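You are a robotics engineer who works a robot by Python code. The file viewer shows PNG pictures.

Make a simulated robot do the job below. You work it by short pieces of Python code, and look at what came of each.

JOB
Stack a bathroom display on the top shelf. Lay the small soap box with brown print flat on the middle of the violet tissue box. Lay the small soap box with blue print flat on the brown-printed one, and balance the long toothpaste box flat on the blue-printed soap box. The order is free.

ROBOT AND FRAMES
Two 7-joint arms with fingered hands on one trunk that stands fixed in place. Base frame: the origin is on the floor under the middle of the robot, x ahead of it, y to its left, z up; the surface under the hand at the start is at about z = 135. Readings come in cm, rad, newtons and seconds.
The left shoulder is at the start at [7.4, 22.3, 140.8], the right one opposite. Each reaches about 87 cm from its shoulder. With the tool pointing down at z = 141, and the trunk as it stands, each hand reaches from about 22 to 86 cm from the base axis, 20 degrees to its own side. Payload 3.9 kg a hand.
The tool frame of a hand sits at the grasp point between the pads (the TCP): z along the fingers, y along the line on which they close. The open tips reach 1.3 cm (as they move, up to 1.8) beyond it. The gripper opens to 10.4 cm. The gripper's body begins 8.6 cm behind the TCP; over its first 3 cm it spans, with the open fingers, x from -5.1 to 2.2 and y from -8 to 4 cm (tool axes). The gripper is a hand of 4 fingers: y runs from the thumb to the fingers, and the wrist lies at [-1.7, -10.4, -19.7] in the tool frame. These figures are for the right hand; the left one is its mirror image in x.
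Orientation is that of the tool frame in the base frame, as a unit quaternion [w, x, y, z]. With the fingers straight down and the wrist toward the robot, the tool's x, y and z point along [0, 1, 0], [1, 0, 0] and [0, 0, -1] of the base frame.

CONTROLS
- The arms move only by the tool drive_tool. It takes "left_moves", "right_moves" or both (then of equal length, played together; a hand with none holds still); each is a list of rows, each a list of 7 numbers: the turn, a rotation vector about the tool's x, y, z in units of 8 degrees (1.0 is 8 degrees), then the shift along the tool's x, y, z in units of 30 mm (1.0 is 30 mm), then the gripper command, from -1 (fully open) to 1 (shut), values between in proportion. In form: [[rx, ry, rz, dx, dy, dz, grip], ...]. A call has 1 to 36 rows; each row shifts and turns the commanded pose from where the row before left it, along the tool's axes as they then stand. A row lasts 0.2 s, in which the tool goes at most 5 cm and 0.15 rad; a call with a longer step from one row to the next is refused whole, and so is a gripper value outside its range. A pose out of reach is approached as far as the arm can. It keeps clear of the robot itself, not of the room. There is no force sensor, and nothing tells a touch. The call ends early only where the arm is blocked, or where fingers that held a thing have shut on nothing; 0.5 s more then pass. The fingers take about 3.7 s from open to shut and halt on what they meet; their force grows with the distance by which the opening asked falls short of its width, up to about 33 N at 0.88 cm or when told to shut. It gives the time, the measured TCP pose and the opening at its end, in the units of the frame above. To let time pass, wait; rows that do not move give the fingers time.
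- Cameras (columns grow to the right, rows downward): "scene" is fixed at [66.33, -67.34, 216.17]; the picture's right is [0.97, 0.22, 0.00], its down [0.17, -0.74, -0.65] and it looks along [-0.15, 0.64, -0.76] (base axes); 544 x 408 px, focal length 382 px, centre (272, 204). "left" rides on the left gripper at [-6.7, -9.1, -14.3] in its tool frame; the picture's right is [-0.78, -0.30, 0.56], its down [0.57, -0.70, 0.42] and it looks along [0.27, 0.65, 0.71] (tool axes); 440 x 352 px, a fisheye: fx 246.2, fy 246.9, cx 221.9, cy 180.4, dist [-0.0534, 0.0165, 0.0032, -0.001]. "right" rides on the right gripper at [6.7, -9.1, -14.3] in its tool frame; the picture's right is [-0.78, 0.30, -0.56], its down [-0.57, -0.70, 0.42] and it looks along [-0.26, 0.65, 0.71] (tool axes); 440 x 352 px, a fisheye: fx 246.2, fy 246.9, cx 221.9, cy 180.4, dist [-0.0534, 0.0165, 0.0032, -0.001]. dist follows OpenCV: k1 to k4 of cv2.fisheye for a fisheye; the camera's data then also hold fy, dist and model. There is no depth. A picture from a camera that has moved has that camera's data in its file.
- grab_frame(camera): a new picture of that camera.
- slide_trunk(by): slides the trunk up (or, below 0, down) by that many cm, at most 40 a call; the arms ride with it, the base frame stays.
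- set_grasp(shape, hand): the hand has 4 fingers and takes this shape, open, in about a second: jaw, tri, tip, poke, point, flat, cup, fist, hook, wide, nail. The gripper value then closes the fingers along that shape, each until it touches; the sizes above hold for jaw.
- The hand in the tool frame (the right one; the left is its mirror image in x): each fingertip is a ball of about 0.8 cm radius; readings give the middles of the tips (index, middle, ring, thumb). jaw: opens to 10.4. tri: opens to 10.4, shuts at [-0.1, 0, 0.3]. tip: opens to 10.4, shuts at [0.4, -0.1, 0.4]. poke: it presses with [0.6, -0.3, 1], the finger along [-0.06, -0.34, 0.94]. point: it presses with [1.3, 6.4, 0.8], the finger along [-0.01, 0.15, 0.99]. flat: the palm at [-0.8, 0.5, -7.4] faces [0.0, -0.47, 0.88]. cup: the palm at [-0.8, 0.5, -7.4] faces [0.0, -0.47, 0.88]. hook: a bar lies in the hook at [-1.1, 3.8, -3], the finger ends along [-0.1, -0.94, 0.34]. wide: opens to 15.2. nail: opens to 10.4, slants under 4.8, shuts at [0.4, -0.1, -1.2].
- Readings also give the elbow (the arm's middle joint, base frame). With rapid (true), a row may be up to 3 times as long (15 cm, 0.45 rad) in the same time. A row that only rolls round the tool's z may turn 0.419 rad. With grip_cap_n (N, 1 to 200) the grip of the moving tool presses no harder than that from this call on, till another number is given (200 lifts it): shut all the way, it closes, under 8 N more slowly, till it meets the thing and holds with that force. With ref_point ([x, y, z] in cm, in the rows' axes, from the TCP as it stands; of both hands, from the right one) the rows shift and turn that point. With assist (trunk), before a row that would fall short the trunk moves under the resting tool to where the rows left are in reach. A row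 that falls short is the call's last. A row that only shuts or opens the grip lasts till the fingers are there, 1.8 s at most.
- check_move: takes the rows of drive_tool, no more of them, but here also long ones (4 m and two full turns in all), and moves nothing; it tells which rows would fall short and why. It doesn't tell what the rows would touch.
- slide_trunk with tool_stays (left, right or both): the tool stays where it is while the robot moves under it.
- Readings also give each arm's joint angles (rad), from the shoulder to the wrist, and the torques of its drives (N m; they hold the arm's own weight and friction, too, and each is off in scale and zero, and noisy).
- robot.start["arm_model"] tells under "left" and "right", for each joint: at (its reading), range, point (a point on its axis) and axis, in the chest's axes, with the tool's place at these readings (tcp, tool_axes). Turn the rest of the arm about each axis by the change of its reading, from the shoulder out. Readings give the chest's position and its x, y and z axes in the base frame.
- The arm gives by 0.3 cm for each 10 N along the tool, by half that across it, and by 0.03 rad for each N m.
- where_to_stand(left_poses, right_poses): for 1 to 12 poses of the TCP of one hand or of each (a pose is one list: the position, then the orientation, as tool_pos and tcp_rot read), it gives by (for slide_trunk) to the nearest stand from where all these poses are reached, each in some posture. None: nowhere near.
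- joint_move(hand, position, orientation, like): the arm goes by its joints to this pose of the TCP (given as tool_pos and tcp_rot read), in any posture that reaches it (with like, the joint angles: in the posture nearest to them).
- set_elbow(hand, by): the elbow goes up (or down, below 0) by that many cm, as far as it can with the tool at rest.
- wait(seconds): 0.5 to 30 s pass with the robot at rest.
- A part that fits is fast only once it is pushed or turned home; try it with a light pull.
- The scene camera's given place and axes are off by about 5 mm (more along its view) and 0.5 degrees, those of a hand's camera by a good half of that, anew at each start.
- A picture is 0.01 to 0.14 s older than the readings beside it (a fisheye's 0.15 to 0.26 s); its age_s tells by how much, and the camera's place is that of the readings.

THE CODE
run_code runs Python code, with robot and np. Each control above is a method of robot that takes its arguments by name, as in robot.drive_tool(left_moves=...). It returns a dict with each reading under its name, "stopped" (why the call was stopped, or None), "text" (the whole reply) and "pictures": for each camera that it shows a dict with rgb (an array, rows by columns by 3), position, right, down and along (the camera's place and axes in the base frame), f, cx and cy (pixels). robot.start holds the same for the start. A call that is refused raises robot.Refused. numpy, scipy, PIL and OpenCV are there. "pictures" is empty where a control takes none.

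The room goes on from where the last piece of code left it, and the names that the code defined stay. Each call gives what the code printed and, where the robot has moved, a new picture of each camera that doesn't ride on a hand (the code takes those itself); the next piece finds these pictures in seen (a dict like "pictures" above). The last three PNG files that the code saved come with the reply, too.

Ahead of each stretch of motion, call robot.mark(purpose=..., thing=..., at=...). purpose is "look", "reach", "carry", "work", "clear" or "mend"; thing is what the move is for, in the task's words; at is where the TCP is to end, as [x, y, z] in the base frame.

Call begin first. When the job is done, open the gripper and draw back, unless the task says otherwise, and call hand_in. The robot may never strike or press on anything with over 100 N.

Request:
begin()

```text
The code runs in /workdir/runs/start0.
time: 0.0
left_tool_pos: [47.86, 31.44, 156.68]
left_tcp_rot: [0.0, 0.708, 0.706, 0.0]
left_finger_gap: 10.35
left_shape: jaw
left_fingertips: [[-1.15, 5.89, 0.34], [1.17, 5.91, 0.36], [3.57, 6.07, 0.04], [0.06, -6.03, 0.1]]
left_joint angles: [0.182, 2.253, 0.496, 1.815, 2.115, -1.379, 0.562]
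left_joint torques: [7.84, 7.73, 6.62, -5.06, -1.09, 0.69, 0.07]
left_elbow: [7.58, 43.77, 160.41]
right_tool_pos: [45.81, -15.57, 165.98]
right_tcp_rot: [-0.002, 0.707, 0.707, 0.001]
right_finger_gap: 10.4
right_shape: jaw
right_fingertips: [[1.16, 5.91, 0.28], [-1.11, 6.0, 0.39], [-3.45, 5.9, 0.0], [0.0, -6.0, 0.11]]
right_joint angles: [2.438, 1.346, -1.365, 1.744, 1.923, -1.759, 0.974]
right_joint torques: [10.65, -2.31, 6.37, -2.32, -1.12, 0.33, -0.06]
right_elbow: [18.65, -39.76, 163.98]
trunk travel left (down, up): [-86.0, 8.0]
chest position: [-0.02, 0.0, 140.74]
chest axes: [[1.0, -0.0004, -0.0001], [0.0004, 1.0, 0.0], [0.0001, 0.0, 1.0]]
at 0 s; pictures: scene
```

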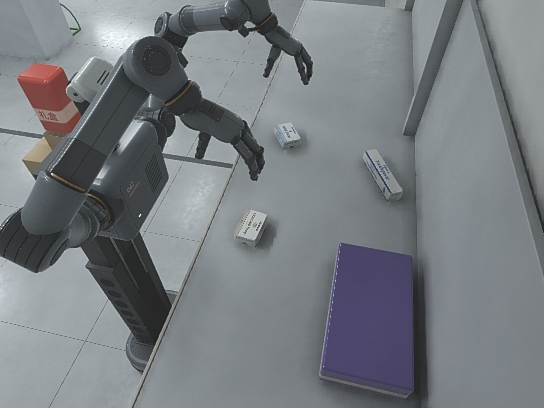

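```python
from PIL import Image
import cv2, json
print(robot.start.keys())
p=robot.start['pictures']['scene']
print({k:v for k,v in p.items() if k!='rgb'})
S=p
Image.fromarray(p['rgb']).resize((1632,1224),Image.BICUBIC).save('scene.png')
L=robot.grab_frame(camera='left'); R=robot.grab_frame(camera='right')
L=L['pictures']['left'];R=R['pictures']['right']
print({k:v for k,v in L.items() if k!='rgb'})
print({k:v for k,v in R.items() if k!='rgb'})
Image.fromarray(L['rgb']).resize((1320,1056),Image.BICUBIC).save('left.png')
Image.fromarray(R['rgb']).resize((1320,1056),Image.BICUBIC).save('right.png')
print(robot.start['arm_model'])
```

```text
dict_keys(['stopped', 'text', 'time', 'left_tool_pos', 'left_tcp_rot', 'left_finger_gap', 'left_shape', 'left_fingertips', 'left_joint angles', 'left_joint torques', 'left_elbow', 'right_tool_pos', 'right_tcp_rot', 'right_finger_gap', 'right_shape', 'right_fingertips', 'right_joint angles', 'right_joint torques', 'right_elbow', 'trunk travel left (down, up)', 'chest position', 'chest axes', 'pictures', 'arm_model'])
{'position': array([ 66.33, -67.34, 216.17]), 'right': array([0.9749, 0.2227, 0.    ]), 'down': array([ 0.1687, -0.7388, -0.6525]), 'along': array([-0.1453,  0.6361, -0.7578]), 'f': 382.2, 'cx': 272.0, 'cy': 204.0, 'age_s': 0.089}
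{'position': array([ 38.69,  24.69, 171.01]), 'right': array([-0.2982, -0.7756, -0.5564]), 'down': array([-0.7016,  0.5733, -0.4231]), 'along': array([ 0.6472,  0.2643, -0.7151]), 'f': 246.2, 'cx': 221.9, 'cy': 180.4, 'fy': 246.9, 'dist': array([-0.0534,  0.0165,  0.0032, -0.001 ]), 'model': 'fisheye', 'age_s': 0.249}
{'position': array([ 36.58,  -9.08, 180.16]), 'right': array([ 0.2971, -0.7775,  0.5542]), 'down': array([-0.702 , -0.5713, -0.4252]), 'along': array([ 0.6473, -0.2628, -0.7156]), 'f': 246.2, 'cx': 221.9, 'cy': 180.4, 'fy': 246.9, 'dist': array([-0.0534,  0.0165,  0.0032, -0.001 ]), 'model': 'fisheye', 'age_s': 0.21}
{'left': {'at': [0.18134, 2.2527, 0.4962, 1.81584, 2.11551, -1.37864, 0.5613], 'range': [[-1.15192, 2.96706], [-0.40143, 2.56563], [-2.56563, 2.56563], [0.03491, 2.51327], [-2.86234, 2.86234], [-2.00713, 2.00713], [-3.00197, 3.00197]], 'point': [[6.98, 15.35, 0.01], [7.35, 22.29, 0.04], [6.77, 29.04, 5.46], [7.74, 43.76, 19.63], [16.6, 40.05, 25.6], [37.26, 33.13, 35.62], [40.57, 33.13, 31.23]], 'axis': [[0.0, -0.9553, -0.2956], [0.9836, -0.0533, 0.1724], [0.0673, -0.7781, -0.6245], [0.6156, 0.525, -0.5877], [-0.7781, 0.5234, -0.3474], [-0.4261, -0.8461, -0.3203], [-0.6017, 0.0007, 0.7987]], 'slides': [False, False, False, False, False, False, False], 'tcp': [47.7, 31.44, 15.97], 'tool_axes': [[0.0012, 1.0, 0.0], [1.0, -0.0012, -0.0001], [-0.0001, 0.0, -1.0]]}, 'right': {'at': [2.43892, 1.34582, -1.36432, 1.74446, 1.92405, -1.75929, 0.97389], 'range': [[-1.15192, 2.96706], [-0.40143, 2.56563], [-2.56563, 2.56563], [0.03491, 2.51327], [-2.86234, 2.86234], [-2.00713, 2.00713], [-3.00197, 3.00197]], 'point': [[6.98, -15.36, 0.01], [8.31, -21.24, 3.47], [11.12, -27.43, 8.86], [18.83, -39.8, 23.21], [23.57, -32.68, 30.61], [35.27, -17.34, 44.86], [38.57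, -17.33, 40.46]], 'axis': [[0.0, -0.9554, 0.2955], [0.7632, -0.191, -0.6173], [0.3238, -0.7137, 0.6211], [-0.8616, 0.0487, 0.5052], [0.329, 0.8115, 0.4829], [0.6607, -0.5632, 0.4963], [0.6012, 0.001, -0.7991]], 'slides': [False, False, False, False, False, False, False], 'tcp': [45.7, -15.63, 25.2], 'tool_axes': [[0.0005, 1.0, 0.0016], [1.0, -0.0005, -0.0008], [-0.0008, 0.0016, -1.0]]}}
at 0 s; pictures: scene.png, left.png, right.png
```

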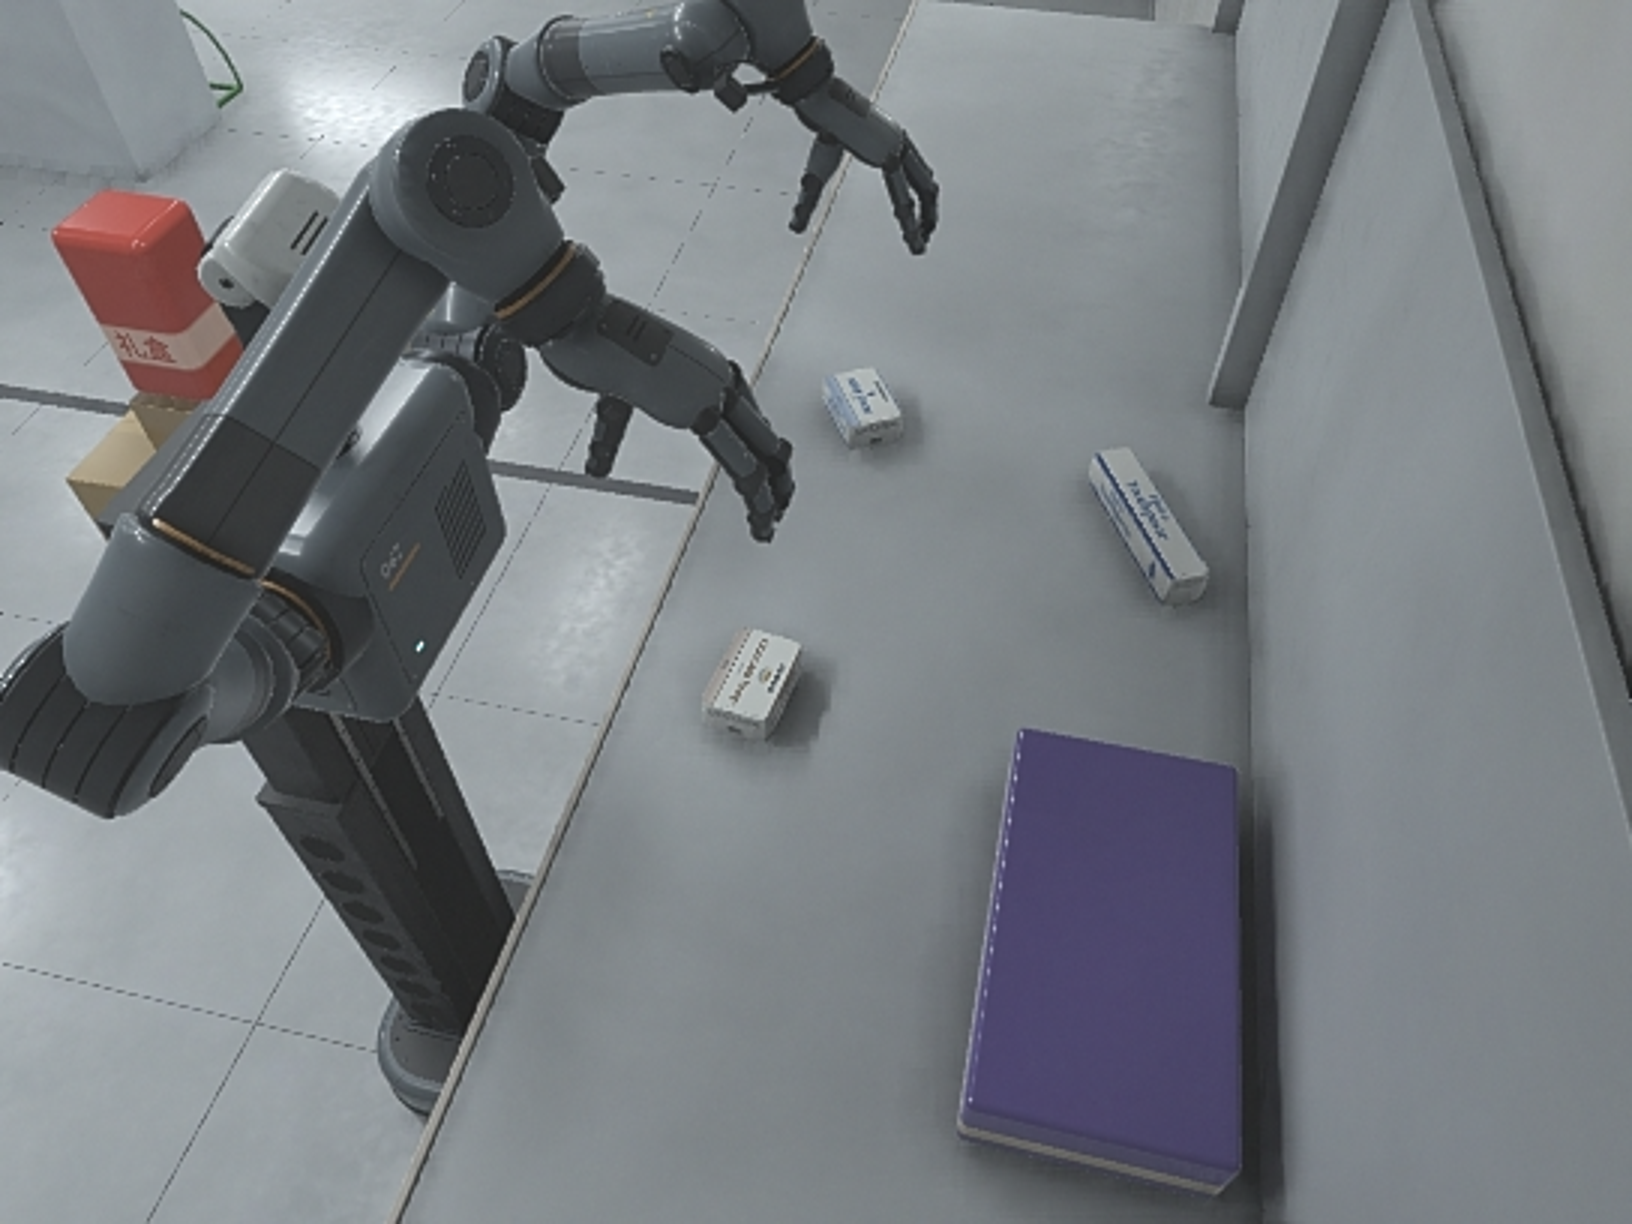

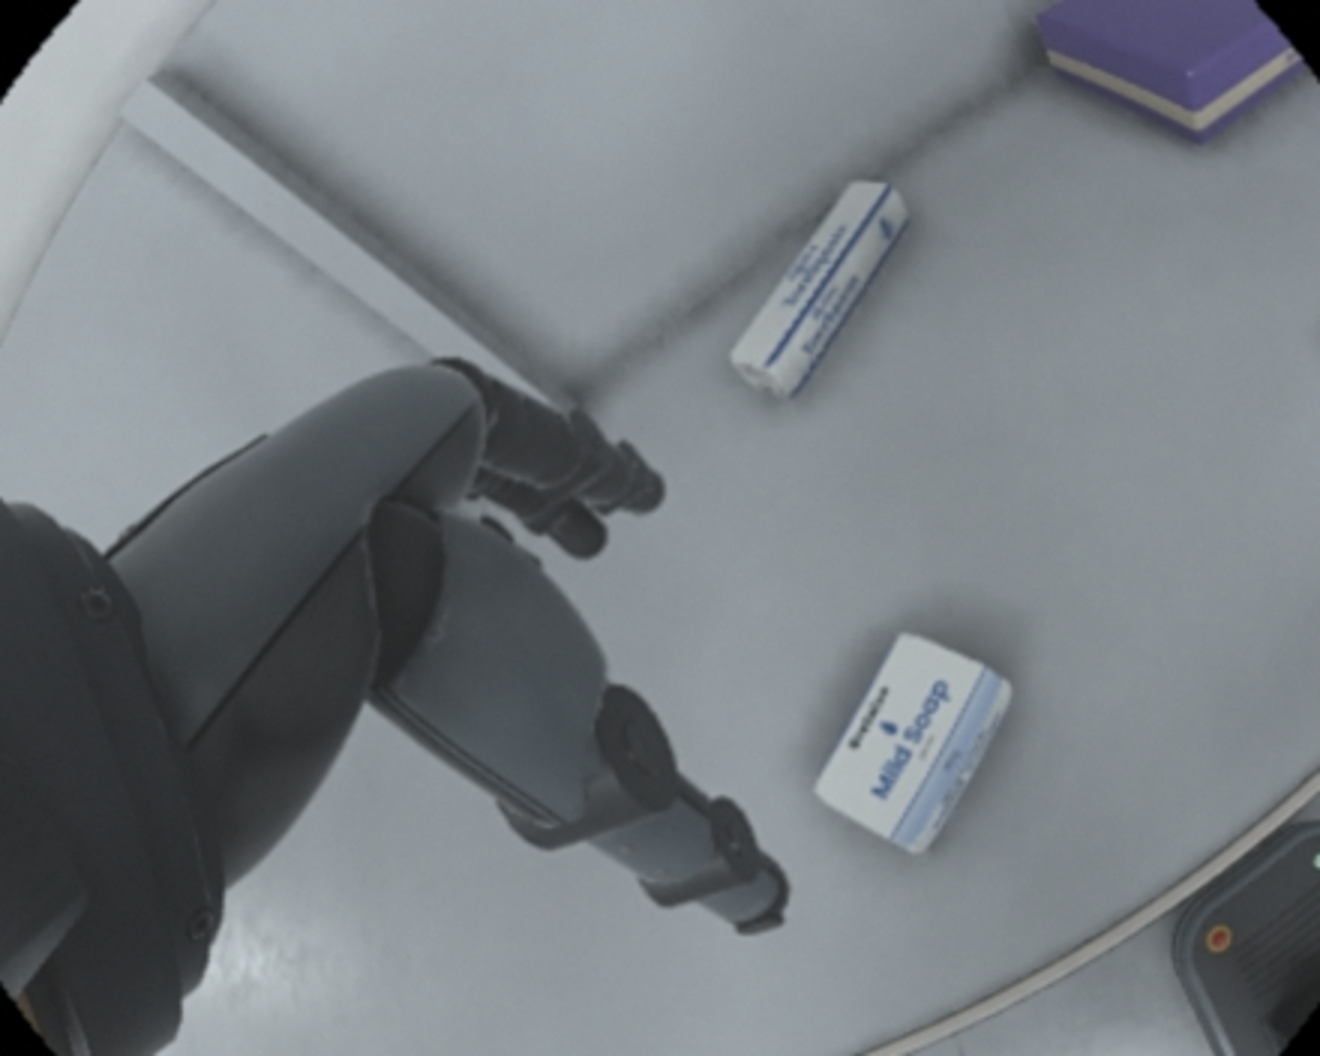

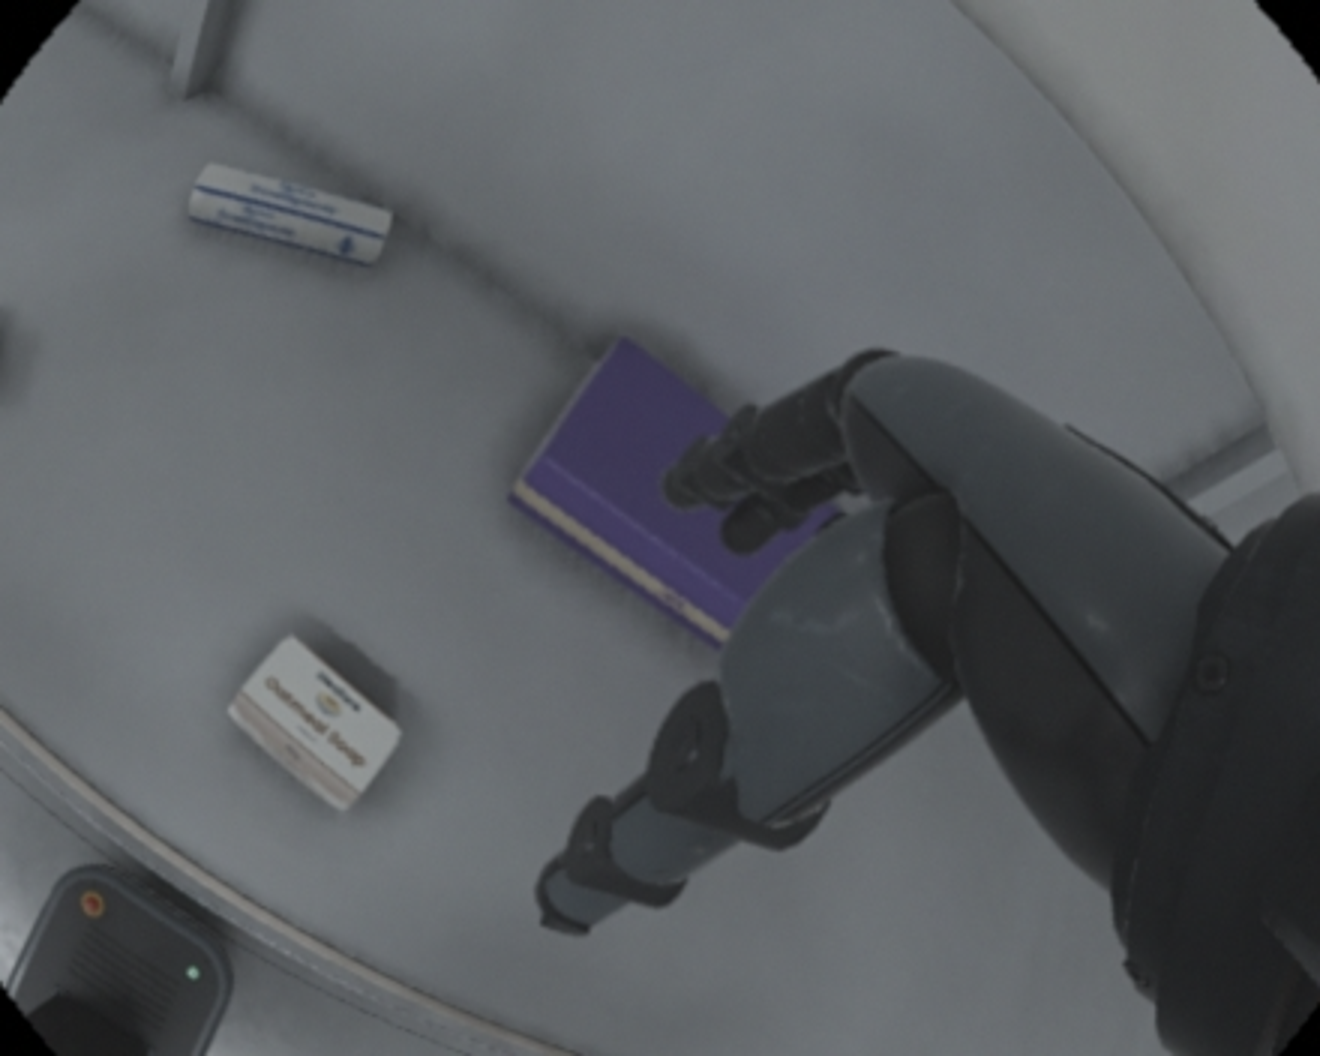

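```python
from scipy.spatial.transform import Rotation as Rot
from scipy.optimize import least_squares
from PIL import ImageDraw
def ray(c,u,v):
    if c.get('model')=='fisheye':
        K=np.array([[c['f'],0,c['cx']],[0,c['fy'],c['cy']],[0,0,1]])
        x,y=cv2.fisheye.undistortPoints(np.array([[[u,v]]],float),K,np.array(c['dist'],float))[0,0]
    else:
        x=(u-c['cx'])/c['f'];y=(v-c['cy'])/c['f']
    d=x*np.array(c['right'])+y*np.array(c['down'])+np.array(c['along'])
    return np.array(c['position'],float),d/np.linalg.norm(d)
def proj(c,P):
    P=np.atleast_2d(P)-c['position']
    X=np.stack([P@c['right'],P@c['down'],P@c['along']],1)
    if c.get('model')=='fisheye':
        r=np.hypot(X[:,0],X[:,1]); th=np.arctan2(r,X[:,2]); k=c['dist']
        td=th*(1+k[0]*th**2+k[1]*th**4+k[2]*th**6+k[3]*th**8)
        return np.stack([c['cx']+c['f']*td*X[:,0]/r,c['cy']+c['fy']*td*X[:,1]/r],1)
    return np.stack([c['cx']+c['f']*X[:,0]/X[:,2],c['cy']+c['f']*X[:,1]/X[:,2]],1)
def onz(c,u,v,z):
    o,d=ray(c,u,v); return o+d*(z-o[2])/d[2]
def tri(*obs):
    A=np.zeros((3,3));b=np.zeros(3);rs=[]
    for c,u,v in obs:
        o,d=ray(c,u,v);M=np.eye(3)-np.outer(d,d);A+=M;b+=M@o;rs.append((o,M))
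    P=np.linalg.solve(A,b)
    return P.round(2),[round(float(np.linalg.norm(M@(P-o))),2) for o,M in rs]
def crop(c,u0,v0,w,h,s=10,lines=(),stretch=True):
    a=c['rgb'][v0:v0+h,u0:u0+w].astype(float)
    if stretch:
        lo,hi=np.percentile(a,0.5),np.percentile(a,99.8); a=np.clip((a-lo)/(hi-lo),0,1)*255
    h,w=a.shape[:2]
    im=Image.fromarray(a.astype(np.uint8)).resize((w*s,h*s),Image.BICUBIC)
    d=ImageDraw.Draw(im)
    for u in range((u0+9)//10*10,u0+w,10):
        x=(u-u0+.5)*s; d.line([x,0,x,8],fill=(255,255,0)); d.text((x+2,8),str(u),fill=(255,255,0))
    for v in range((v0+9)//10*10,v0+h,10):
        y=(v-v0+.5)*s; d.line([0,y,8,y],fill=(255,255,0)); d.text((10,y-4),str(v),fill=(255,255,0))
        for u in range((u0+9)//10*10,u0+w,10):
            x=(u-u0+.5)*s; d.ellipse([x-1,y-1,x+1,y+1],fill=(255,255,0))
    for ln in lines:
        q=proj(c,ln); d.line([((a-u0+.5)*s,(b-v0+.5)*s) for a,b in q],fill=(255,0,0),width=1)
    return im
def sheet(ims,name,cols=None):
    cols=cols or len(ims)
    w=max(i.width for i in ims);h=max(i.height for i in ims)
    o=Image.new('RGB',(w*cols,h*((len(ims)+cols-1)//cols)))
    for k,i in enumerate(ims): o.paste(i,((k%cols)*w,(k//cols)*h))
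    o.save(name)
def grab(cam,n=4):
    ps=[robot.grab_frame(camera=cam)['pictures'][cam] for _ in range(n)]
    c=dict(ps[-1]); c['rgb']=np.mean([p['rgb'] for p in ps],0).round().astype(np.uint8); return c
S0,L0,R0=S,L,R
sheet([crop(S,220,198,64,64,12),crop(R,70,205,70,70,11)],'a.png')
sheet([crop(S,262,112,50,50,15),crop(L,265,205,84,84,9)],'b.png')
sheet([crop(S,350,140,70,70,9),crop(L,232,55,84,84,8),crop(R,55,35,84,84,8)],'c.png')
```

```text
at 0 s; pictures: a.png, b.png
```

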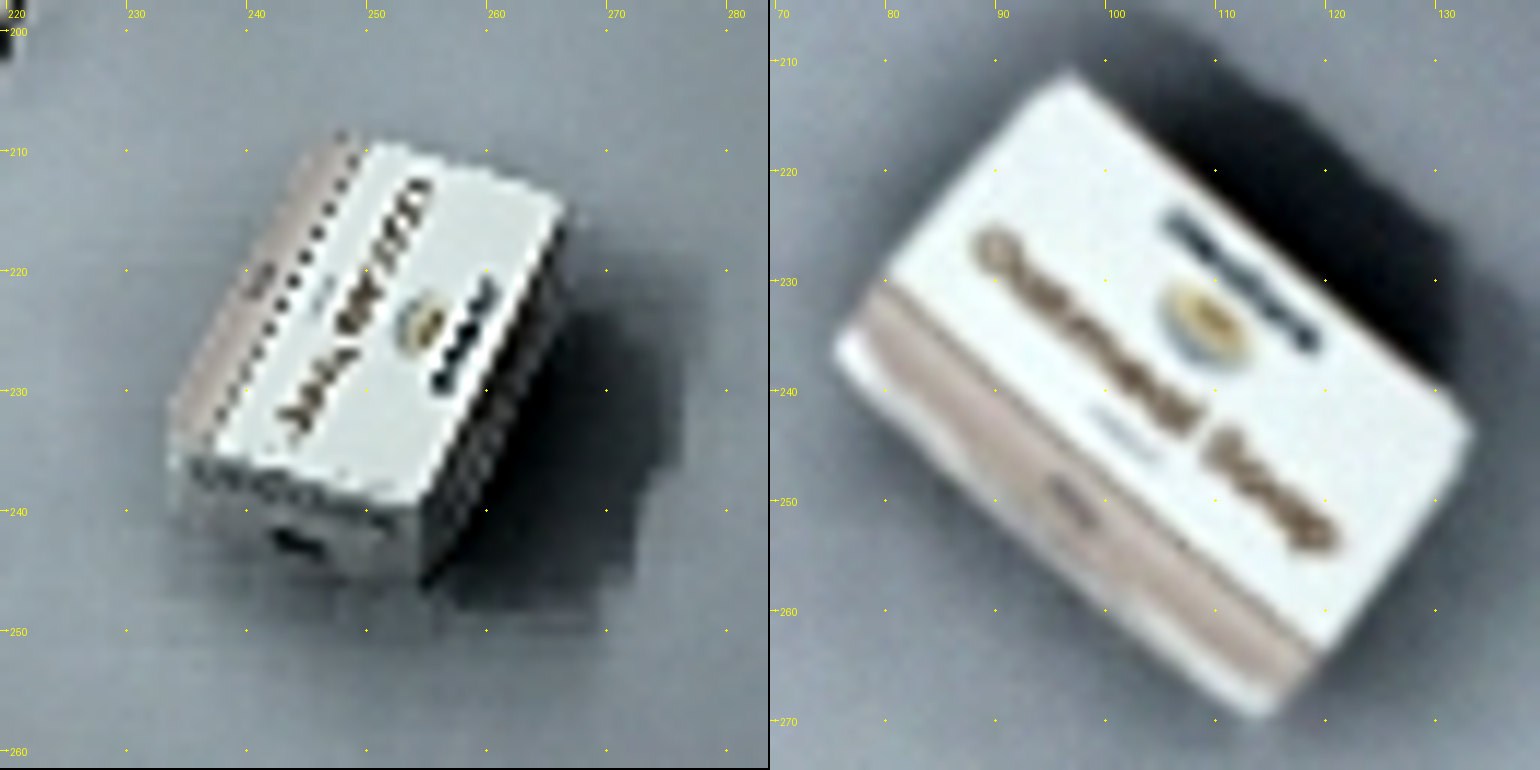

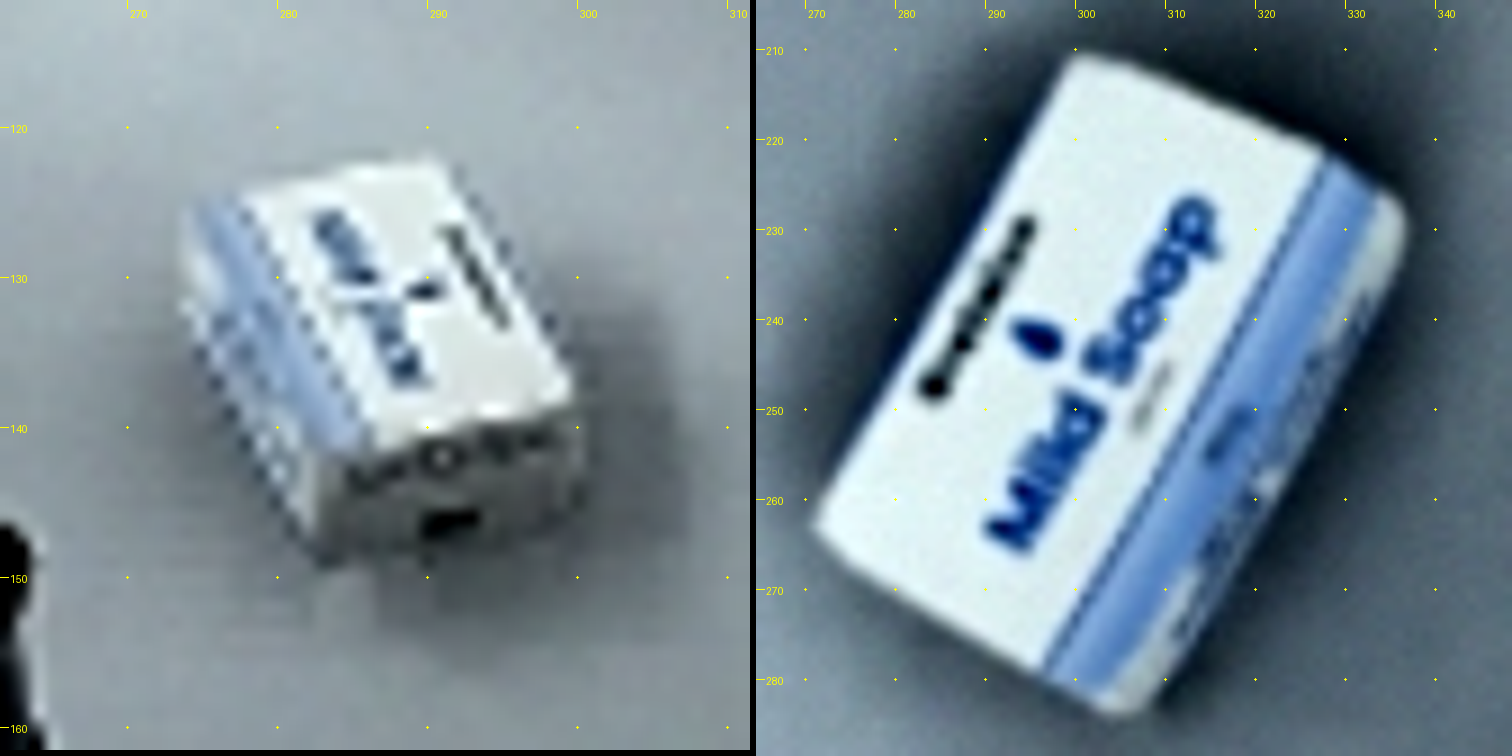

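```python
S0=grab('scene');L0=grab('left');R0=grab('right')
sheet([crop(S0,350,140,70,70,9),crop(L0,232,55,84,84,8),crop(R0,55,35,84,84,8),crop(L0,340,0,100,60,6)],'c.png',2)
sheet([crop(S0,305,230,125,178,6),crop(R0,160,100,130,130,6)],'d.png')
print('brown')
print(tri((S0,266.5,214.5),(R0,96.5,210.5)))
print(tri((S0,254.3,239.5),(R0,133.8,243)))
print(tri((S0,233.2,233.8),(R0,115.5,269)))
print(tri((S0,246.5,208.3),(R0,76.5,234)))
print(tri((S0,254.7,224.7),(R0,109.3,234)))
print('blue')
print(tri((S0,290.5,121.7),(L0,270.3,263.5)))
print(tri((S0,300.2,138),(L0,300,209.5)))
print(tri((S0,282.7,142.3),(L0,334,225.5)))
print(tri((S0,274,125.2),(L0,302.5,283)))
print(tri((S0,289.7,130.8),(L0,295.8,242.3)))
```

```text
brown
(array([ 51.  ,  -5.33, 138.04]), [0.37, 0.37])
(array([ 49.92, -14.01, 138.17]), [0.33, 0.33])
(array([ 44.12, -13.32, 137.78]), [0.24, 0.24])
(array([ 45.28,  -4.58, 138.1 ]), [0.3, 0.3])
(array([ 48.81,  -9.45, 138.11]), [0.3, 0.3])
blue
(array([ 49.56,  34.78, 138.18]), [0.3, 0.3])
(array([ 54.21,  27.18, 138.28]), [0.35, 0.35])
(array([ 49.22,  24.23, 137.95]), [0.37, 0.37])
(array([ 44.62,  31.84, 138.04]), [0.28, 0.28])
(array([ 50.27,  30.05, 138.2 ]), [0.35, 0.35])
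at 0 s; pictures: c.png, d.png
```

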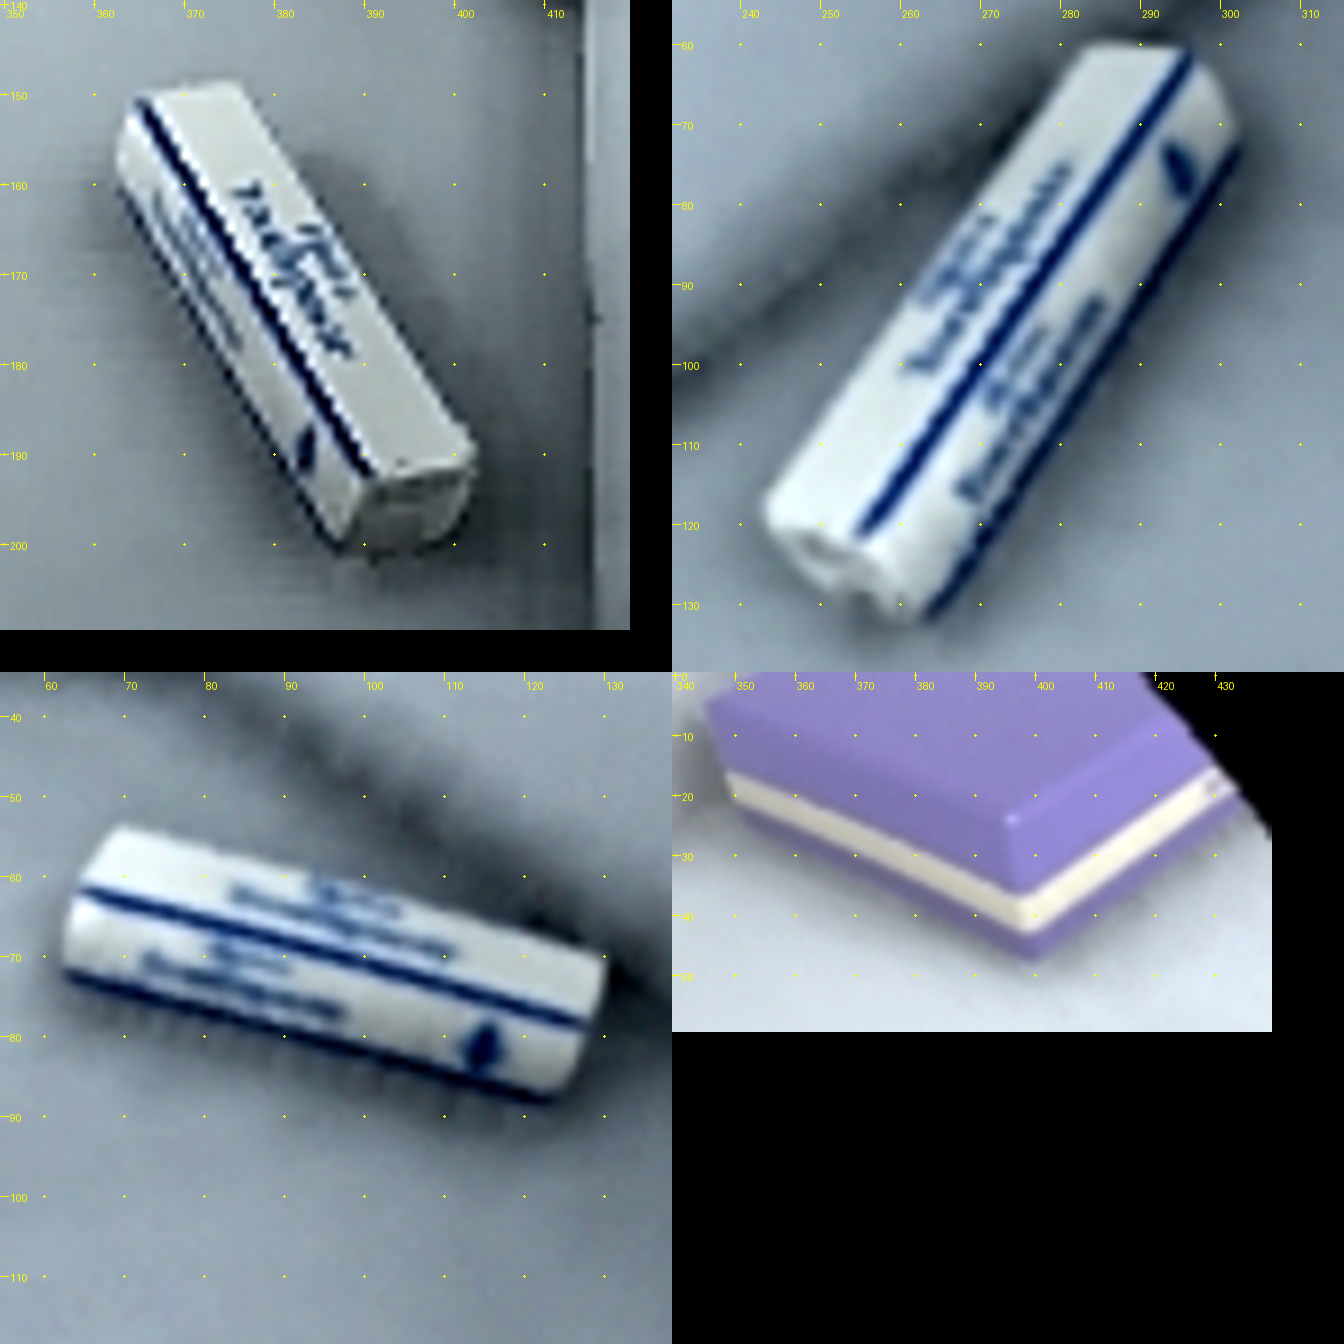

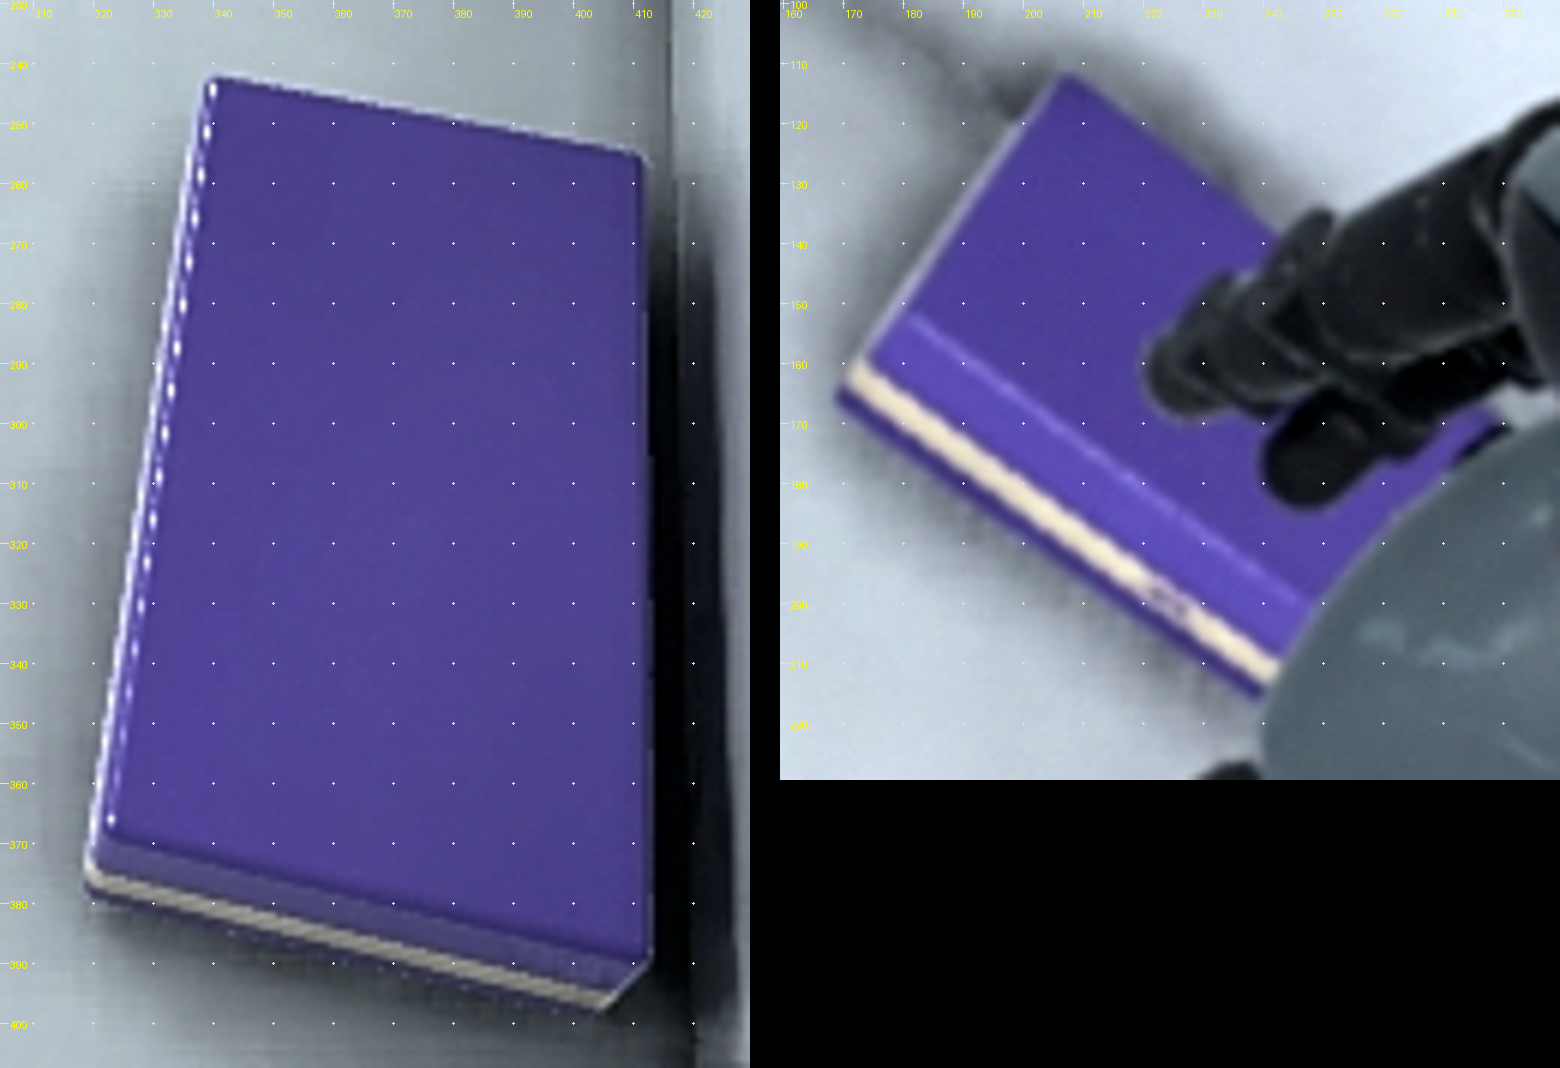

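```python
print('tp stripe ends')
print(tri((S0,365,150.6),(L0,255.3,121.3),(R0,64.3,61.7)))
print(tri((S0,390.8,192.5),(L0,296,61.3),(R0,127.8,78.5)))
print(tri((L0,255.3,121.3),(R0,64.3,61.7)),tri((L0,296,61.3),(R0,127.8,78.5)))
print('tp back corners')
print(tri((S0,376,148.3),(L0,242.3,118),(R0,69,53.3)))
print(tri((S0,402.7,189.7),(L0,283.5,59.7),(R0,130.7,70.3)))
print('tp bottom')
print(tri((S0,362.3,160),(L0,263.3,132),(R0,62.5,72.5)))
print(tri((S0,387,200.5),(L0,302.7,73),(R0,123.5,88.3)))
print('tissue')
print(tri((S0,339,242.2),(L0,396,24),(R0,179.5,151)))
print(tri((L0,396,24),(R0,179.5,151)))
print(tri((S0,412.5,255.5),(L0,344.5,5),(R0,207,110.7)))
print(tri((L0,344.5,5),(R0,207,110.7)))
print('bottom',tri((L0,399.5,48),(R0,168.5,166)))
for z in (141.5,142,142.5):
    print([onz(S0,u,v,z).round(1) for u,v in [(339,242.2),(412.5,255.5),(413,390),(321.5,368.5)]])
print('wall',[onz(S0,u,v,135).round(1) for u,v in [(415,140),(416,240),(420,400),(403,134)]])
print('walltop',[onz(S0,u,v,z).round(1) for z in (170,175,180) for u,v in [(470,0),(543,270)]])
print(tri((S0,403,134),(R0,61,32)))
print('edge',[onz(S0,u,v,135).round(1) for u,v in [(305,0),(133,405)]])
```

```text
tp stripe ends
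(array([ 74.4 ,  25.33, 139.02]), [0.55, 0.31, 0.37])
(array([ 82.59,   9.46, 138.95]), [0.54, 0.31, 0.29])
(array([ 74.02,  25.33, 139.65]), [0.09, 0.09]) (array([ 82.43,   9.63, 139.35]), [0.07, 0.07])
tp back corners
(array([ 77.58,  27.06, 139.1 ]), [0.55, 0.27, 0.39])
(array([ 85.7 ,  10.99, 139.14]), [0.48, 0.3, 0.21])
tp bottom
(array([ 74.38,  25.33, 135.29]), [0.7, 0.41, 0.4])
(array([ 82.31,   9.43, 135.47]), [0.46, 0.2, 0.29])
tissue
(array([ 70.53, -12.41, 141.94]), [0.66, 0.34, 0.48])
(array([ 70.25, -11.91, 142.57]), [0.06, 0.06])
(array([ 87.32, -12.41, 141.9 ]), [0.54, 0.28, 0.45])
(array([ 86.7 , -11.93, 142.55]), [0.03, 0.03])
bottom (array([ 70.52, -12.17, 135.97]), [0.04, 0.04])
[array([ 70.2, -12.8, 141.5]), array([ 87.2, -12.7, 141.5]), array([ 86.9, -42.4, 141.5]), array([ 70.2, -42.4, 141.5])]
[array([ 70.2, -13.2, 142. ]), array([ 87. , -13.1, 142. ]), array([ 86.8, -42.6, 142. ]), array([ 70.2, -42.6, 142. ])]
[array([ 70.1, -13.5, 142.5]), array([ 86.9, -13.5, 142.5]), array([ 86.6, -42.8, 142.5]), array([ 70.1, -42.7, 142.5])]
wall [array([ 90.3,  38.2, 135. ]), array([ 89.9,  -2.9, 135. ]), array([ 90. , -41.8, 135. ]), array([ 86.4,  40.5, 135. ])]
walltop [array([ 96.7,  61.8, 170. ]), array([ 96.8, -32. , 170. ]), array([ 93.4,  47.8, 175. ]), array([ 93.5, -35.8, 175. ]), array([ 90.2,  33.9, 180. ]), array([ 90.2, -39.6, 180. ])]
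(array([ 86.52,  40.96, 135.3 ]), [0.55, 0.55])
edge [array([ 36.4, 140.7, 135. ]), array([ 36. , -55.1, 135. ])]
at 0 s; pictures: none, as the robot has not moved
```

```python
def adj(c,p):
    c=dict(c); M=np.stack([c['right'],c['down'],c['along']],1)
    U,_,Vt=np.linalg.svd(M);M=U@Vt
    c['position']=np.array(c['position'])+M@p[:3]
    M2=M@Rot.from_rotvec(p[3:6]).as_matrix()
    c['right'],c['down'],c['along']=M2.T
    return c
def boxpt(b,s):
    x,y,z0,yaw,w,l,h=b
    c,sn=np.cos(yaw),np.sin(yaw)
    a,bb=s[0]*w/2,s[1]*l/2
    return np.array([x+c*a-sn*bb,y+sn*a+c*bb,z0+s[2]*h])
def boxlines(b):
    ls=[]
    for z in (0,1): ls.append([boxpt(b,(i,j,z)) for i,j in [(1,1),(1,-1),(-1,-1),(-1,1),(1,1)]])
    for i,j in [(1,1),(1,-1),(-1,-1),(-1,1)]: ls.append([boxpt(b,(i,j,0)),boxpt(b,(i,j,1))])
    return [np.concatenate([np.linspace(l[k],l[k+1],8) for k in range(len(l)-1)]) for l in ls]
obs=[('br',(1,1,1),'S',266.5,214.5),('br',(1,1,1),'R',96.5,210.5),('br',(1,-1,1),'S',254.3,239.5),('br',(1,-1,1),'R',133.8,243),
('br',(-1,-1,1),'S',233.2,233.8),('br',(-1,-1,1),'R',115.5,269),('br',(-1,1,1),'S',246.5,208.3),('br',(-1,1,1),'R',76.5,234),('br',(1,-1,0),'S',254.7,247.5),
('bl',(1,1,1),'S',290.5,121.7),('bl',(1,1,1),'L',270.3,263.5),('bl',(1,-1,1),'S',300.2,138),('bl',(1,-1,1),'L',300,209.5),('bl',(-1,-1,1),'S',282.7,142.3),('bl',(-1,-1,1),'L',334,225.5),('bl',(-1,1,1),'S',274,125.2),('bl',(-1,1,1),'L',302.5,283),('bl',(-1,-1,0),'S',282.5,149.5),('bl',(1,-1,0),'S',300,145.5),('bl',(-1,-1,0),'L',338.5,230),('bl',(-1,1,0),'L',308,285),
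('tp',(1,1,1),'S',376,148.3),('tp',(1,1,1),'L',242.3,118),('tp',(1,1,1),'R',69,53.3),('tp',(1,-1,1),'S',402.7,189.7),('tp',(1,-1,1),'L',283.5,59.7),('tp',(1,-1,1),'R',130.7,70.3),
('tp',(-.8,1,1),'S',365,150.6),('tp',(-.8,1,1),'L',255.3,121.3),('tp',(-.8,1,1),'R',64.3,61.7),('tp',(-.8,-1,1),'S',390.8,192.5),('tp',(-.8,-1,1),'L',296,61.3),('tp',(-.8,-1,1),'R',127.8,78.5),
('tp',(-1,1,.1),'S',362.3,160),('tp',(-1,1,.1),'L',263.3,132),('tp',(-1,1,.1),'R',62.5,72.5),('tp',(-1,-1,.1),'S',387,200.5),('tp',(-1,-1,.1),'L',302.7,73),('tp',(-1,-1,.1),'R',123.5,88.3),
('ti',(-1,1,1),'S',339,242.2),('ti',(-1,1,1),'L',396,24),('ti',(-1,1,1),'R',179.5,151),('ti',(1,1,1),'S',412.5,255.5),('ti',(1,1,1),'L',344.5,5),('ti',(1,1,1),'R',207,110.7),('ti',(-1,1,0),'L',399.5,48),('ti',(-1,1,0),'R',168.5,166),('ti',(1,-1,1),'S',413,390),('ti',(-1,-1,1),'S',321.5,368.5),('ti',(-1,-1,0),'S',318.5,380),('ti',(1,-1,0),'S',404,400.5)]
names=['br','bl','tp','ti']
x0=np.r_[np.zeros(18),135,47.6,-9.3,-.12,5.8,8.8,3,49.4,29.5,.55,5.8,8.8,3,80,18,.47,4,18,4,78.5,-27.5,0,16.7,29.5,7]
def unpack(x):
    cams={k:adj(c,x[6*i:6*i+6]) for i,(k,c) in enumerate([('S',S0),('L',L0),('R',R0)])}
    B={n:np.r_[x[19+6*i:21+6*i],x[18],x[21+6*i:25+6*i]] for i,n in enumerate(names)}
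    return cams,B
sig=np.r_[.5,.5,.8,[.009]*3,[.3]*3,[.005]*3,[.3]*3,[.005]*3]
def res(x):
    cams,B=unpack(x)
    r=[(proj(cams[c],boxpt(B[n],s))[0]-(u,v))/.6 for n,s,c,u,v in obs]
    return np.r_[np.concatenate(r),x[:18]/sig,(x[18]-135)/.5]
sol=least_squares(res,x0); cams,B=unpack(sol.x); X=sol.x
np.set_printoptions(suppress=True,precision=3,linewidth=160)
print(sol.x[:18].reshape(3,6),np.sqrt(np.mean(sol.fun**2)))
for n in names: print(n,B[n],np.degrees(B[n][3]))
ls=sum([boxlines(B[n]) for n in names],[])
sheet([crop(cams['S'],220,110,210,298,4,ls),crop(cams['R'],50,40,240,240,4,ls)],'a.png')
def RT(yaw,tilt=0,roll=0):
    # yaw about base z (deg); tilt>0: fingers lean forward (+closing dir)
    return Rot.from_euler('z',yaw,degrees=True)*Rot.from_euler('y',-tilt,degrees=True)*Rot.from_euler('x',roll,degrees=True)*Rot.from_matrix(np.array([[0,1,0],[1,0,0],[0,0,-1.]]).T)
def q(r): a=r.as_quat(); return [float(a[3]),float(a[0]),float(a[1]),float(a[2])]
def unq(a): return Rot.from_quat([a[1],a[2],a[3],a[0]])
for hand,P,yaw in [('right',[47.6,-9.3,136.5],-7),('right',[78.5,-27.4,144],0),('right',[78.5,-27.4,155],0),('right',[49.4,29.5,136.5],31),('right',[80,18,137],27),('left',[80,18,137],27),('left',[78.5,-27.4,147],0),('left',[78.5,-27.4,147],-30)]:
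    r=robot.where_to_stand(**{hand+'_poses':[P+q(RT(yaw))]}); print(hand,P,yaw,r['text'])
```

```text
[[ 0.333 -0.124 -0.033  0.004  0.001 -0.003]
 [ 0.03   0.175  0.029 -0.    -0.002  0.003]
 [ 0.094  0.091  0.061 -0.002 -0.     0.003]] 0.5717263251290801
br [ 47.709  -9.227 135.302  -0.127   5.815   8.763   3.16 ] -7.291949620870565
bl [ 49.448  29.782 135.302   0.547   5.853   8.903   3.159] 31.340330881990223
tp [ 80.083  18.345 135.302   0.468   3.976  17.901   3.737] 26.79356572445736
ti [ 78.999 -27.181 135.302  -0.003  16.714  29.761   6.59 ] -0.14726577797148505
right [47.6, -9.3, 136.5] -7 by: 0.0
right [78.5, -27.4, 144] 0 by: None
right [78.5, -27.4, 155] 0 by: None
right [49.4, 29.5, 136.5] 31 by: 0.0
right [80, 18, 137] 27 by: None
left [80, 18, 137] 27 by: None
left [78.5, -27.4, 147] 0 by: None
left [78.5, -27.4, 147] -30 by: None
at 0 s; pictures: scene, a.png
```

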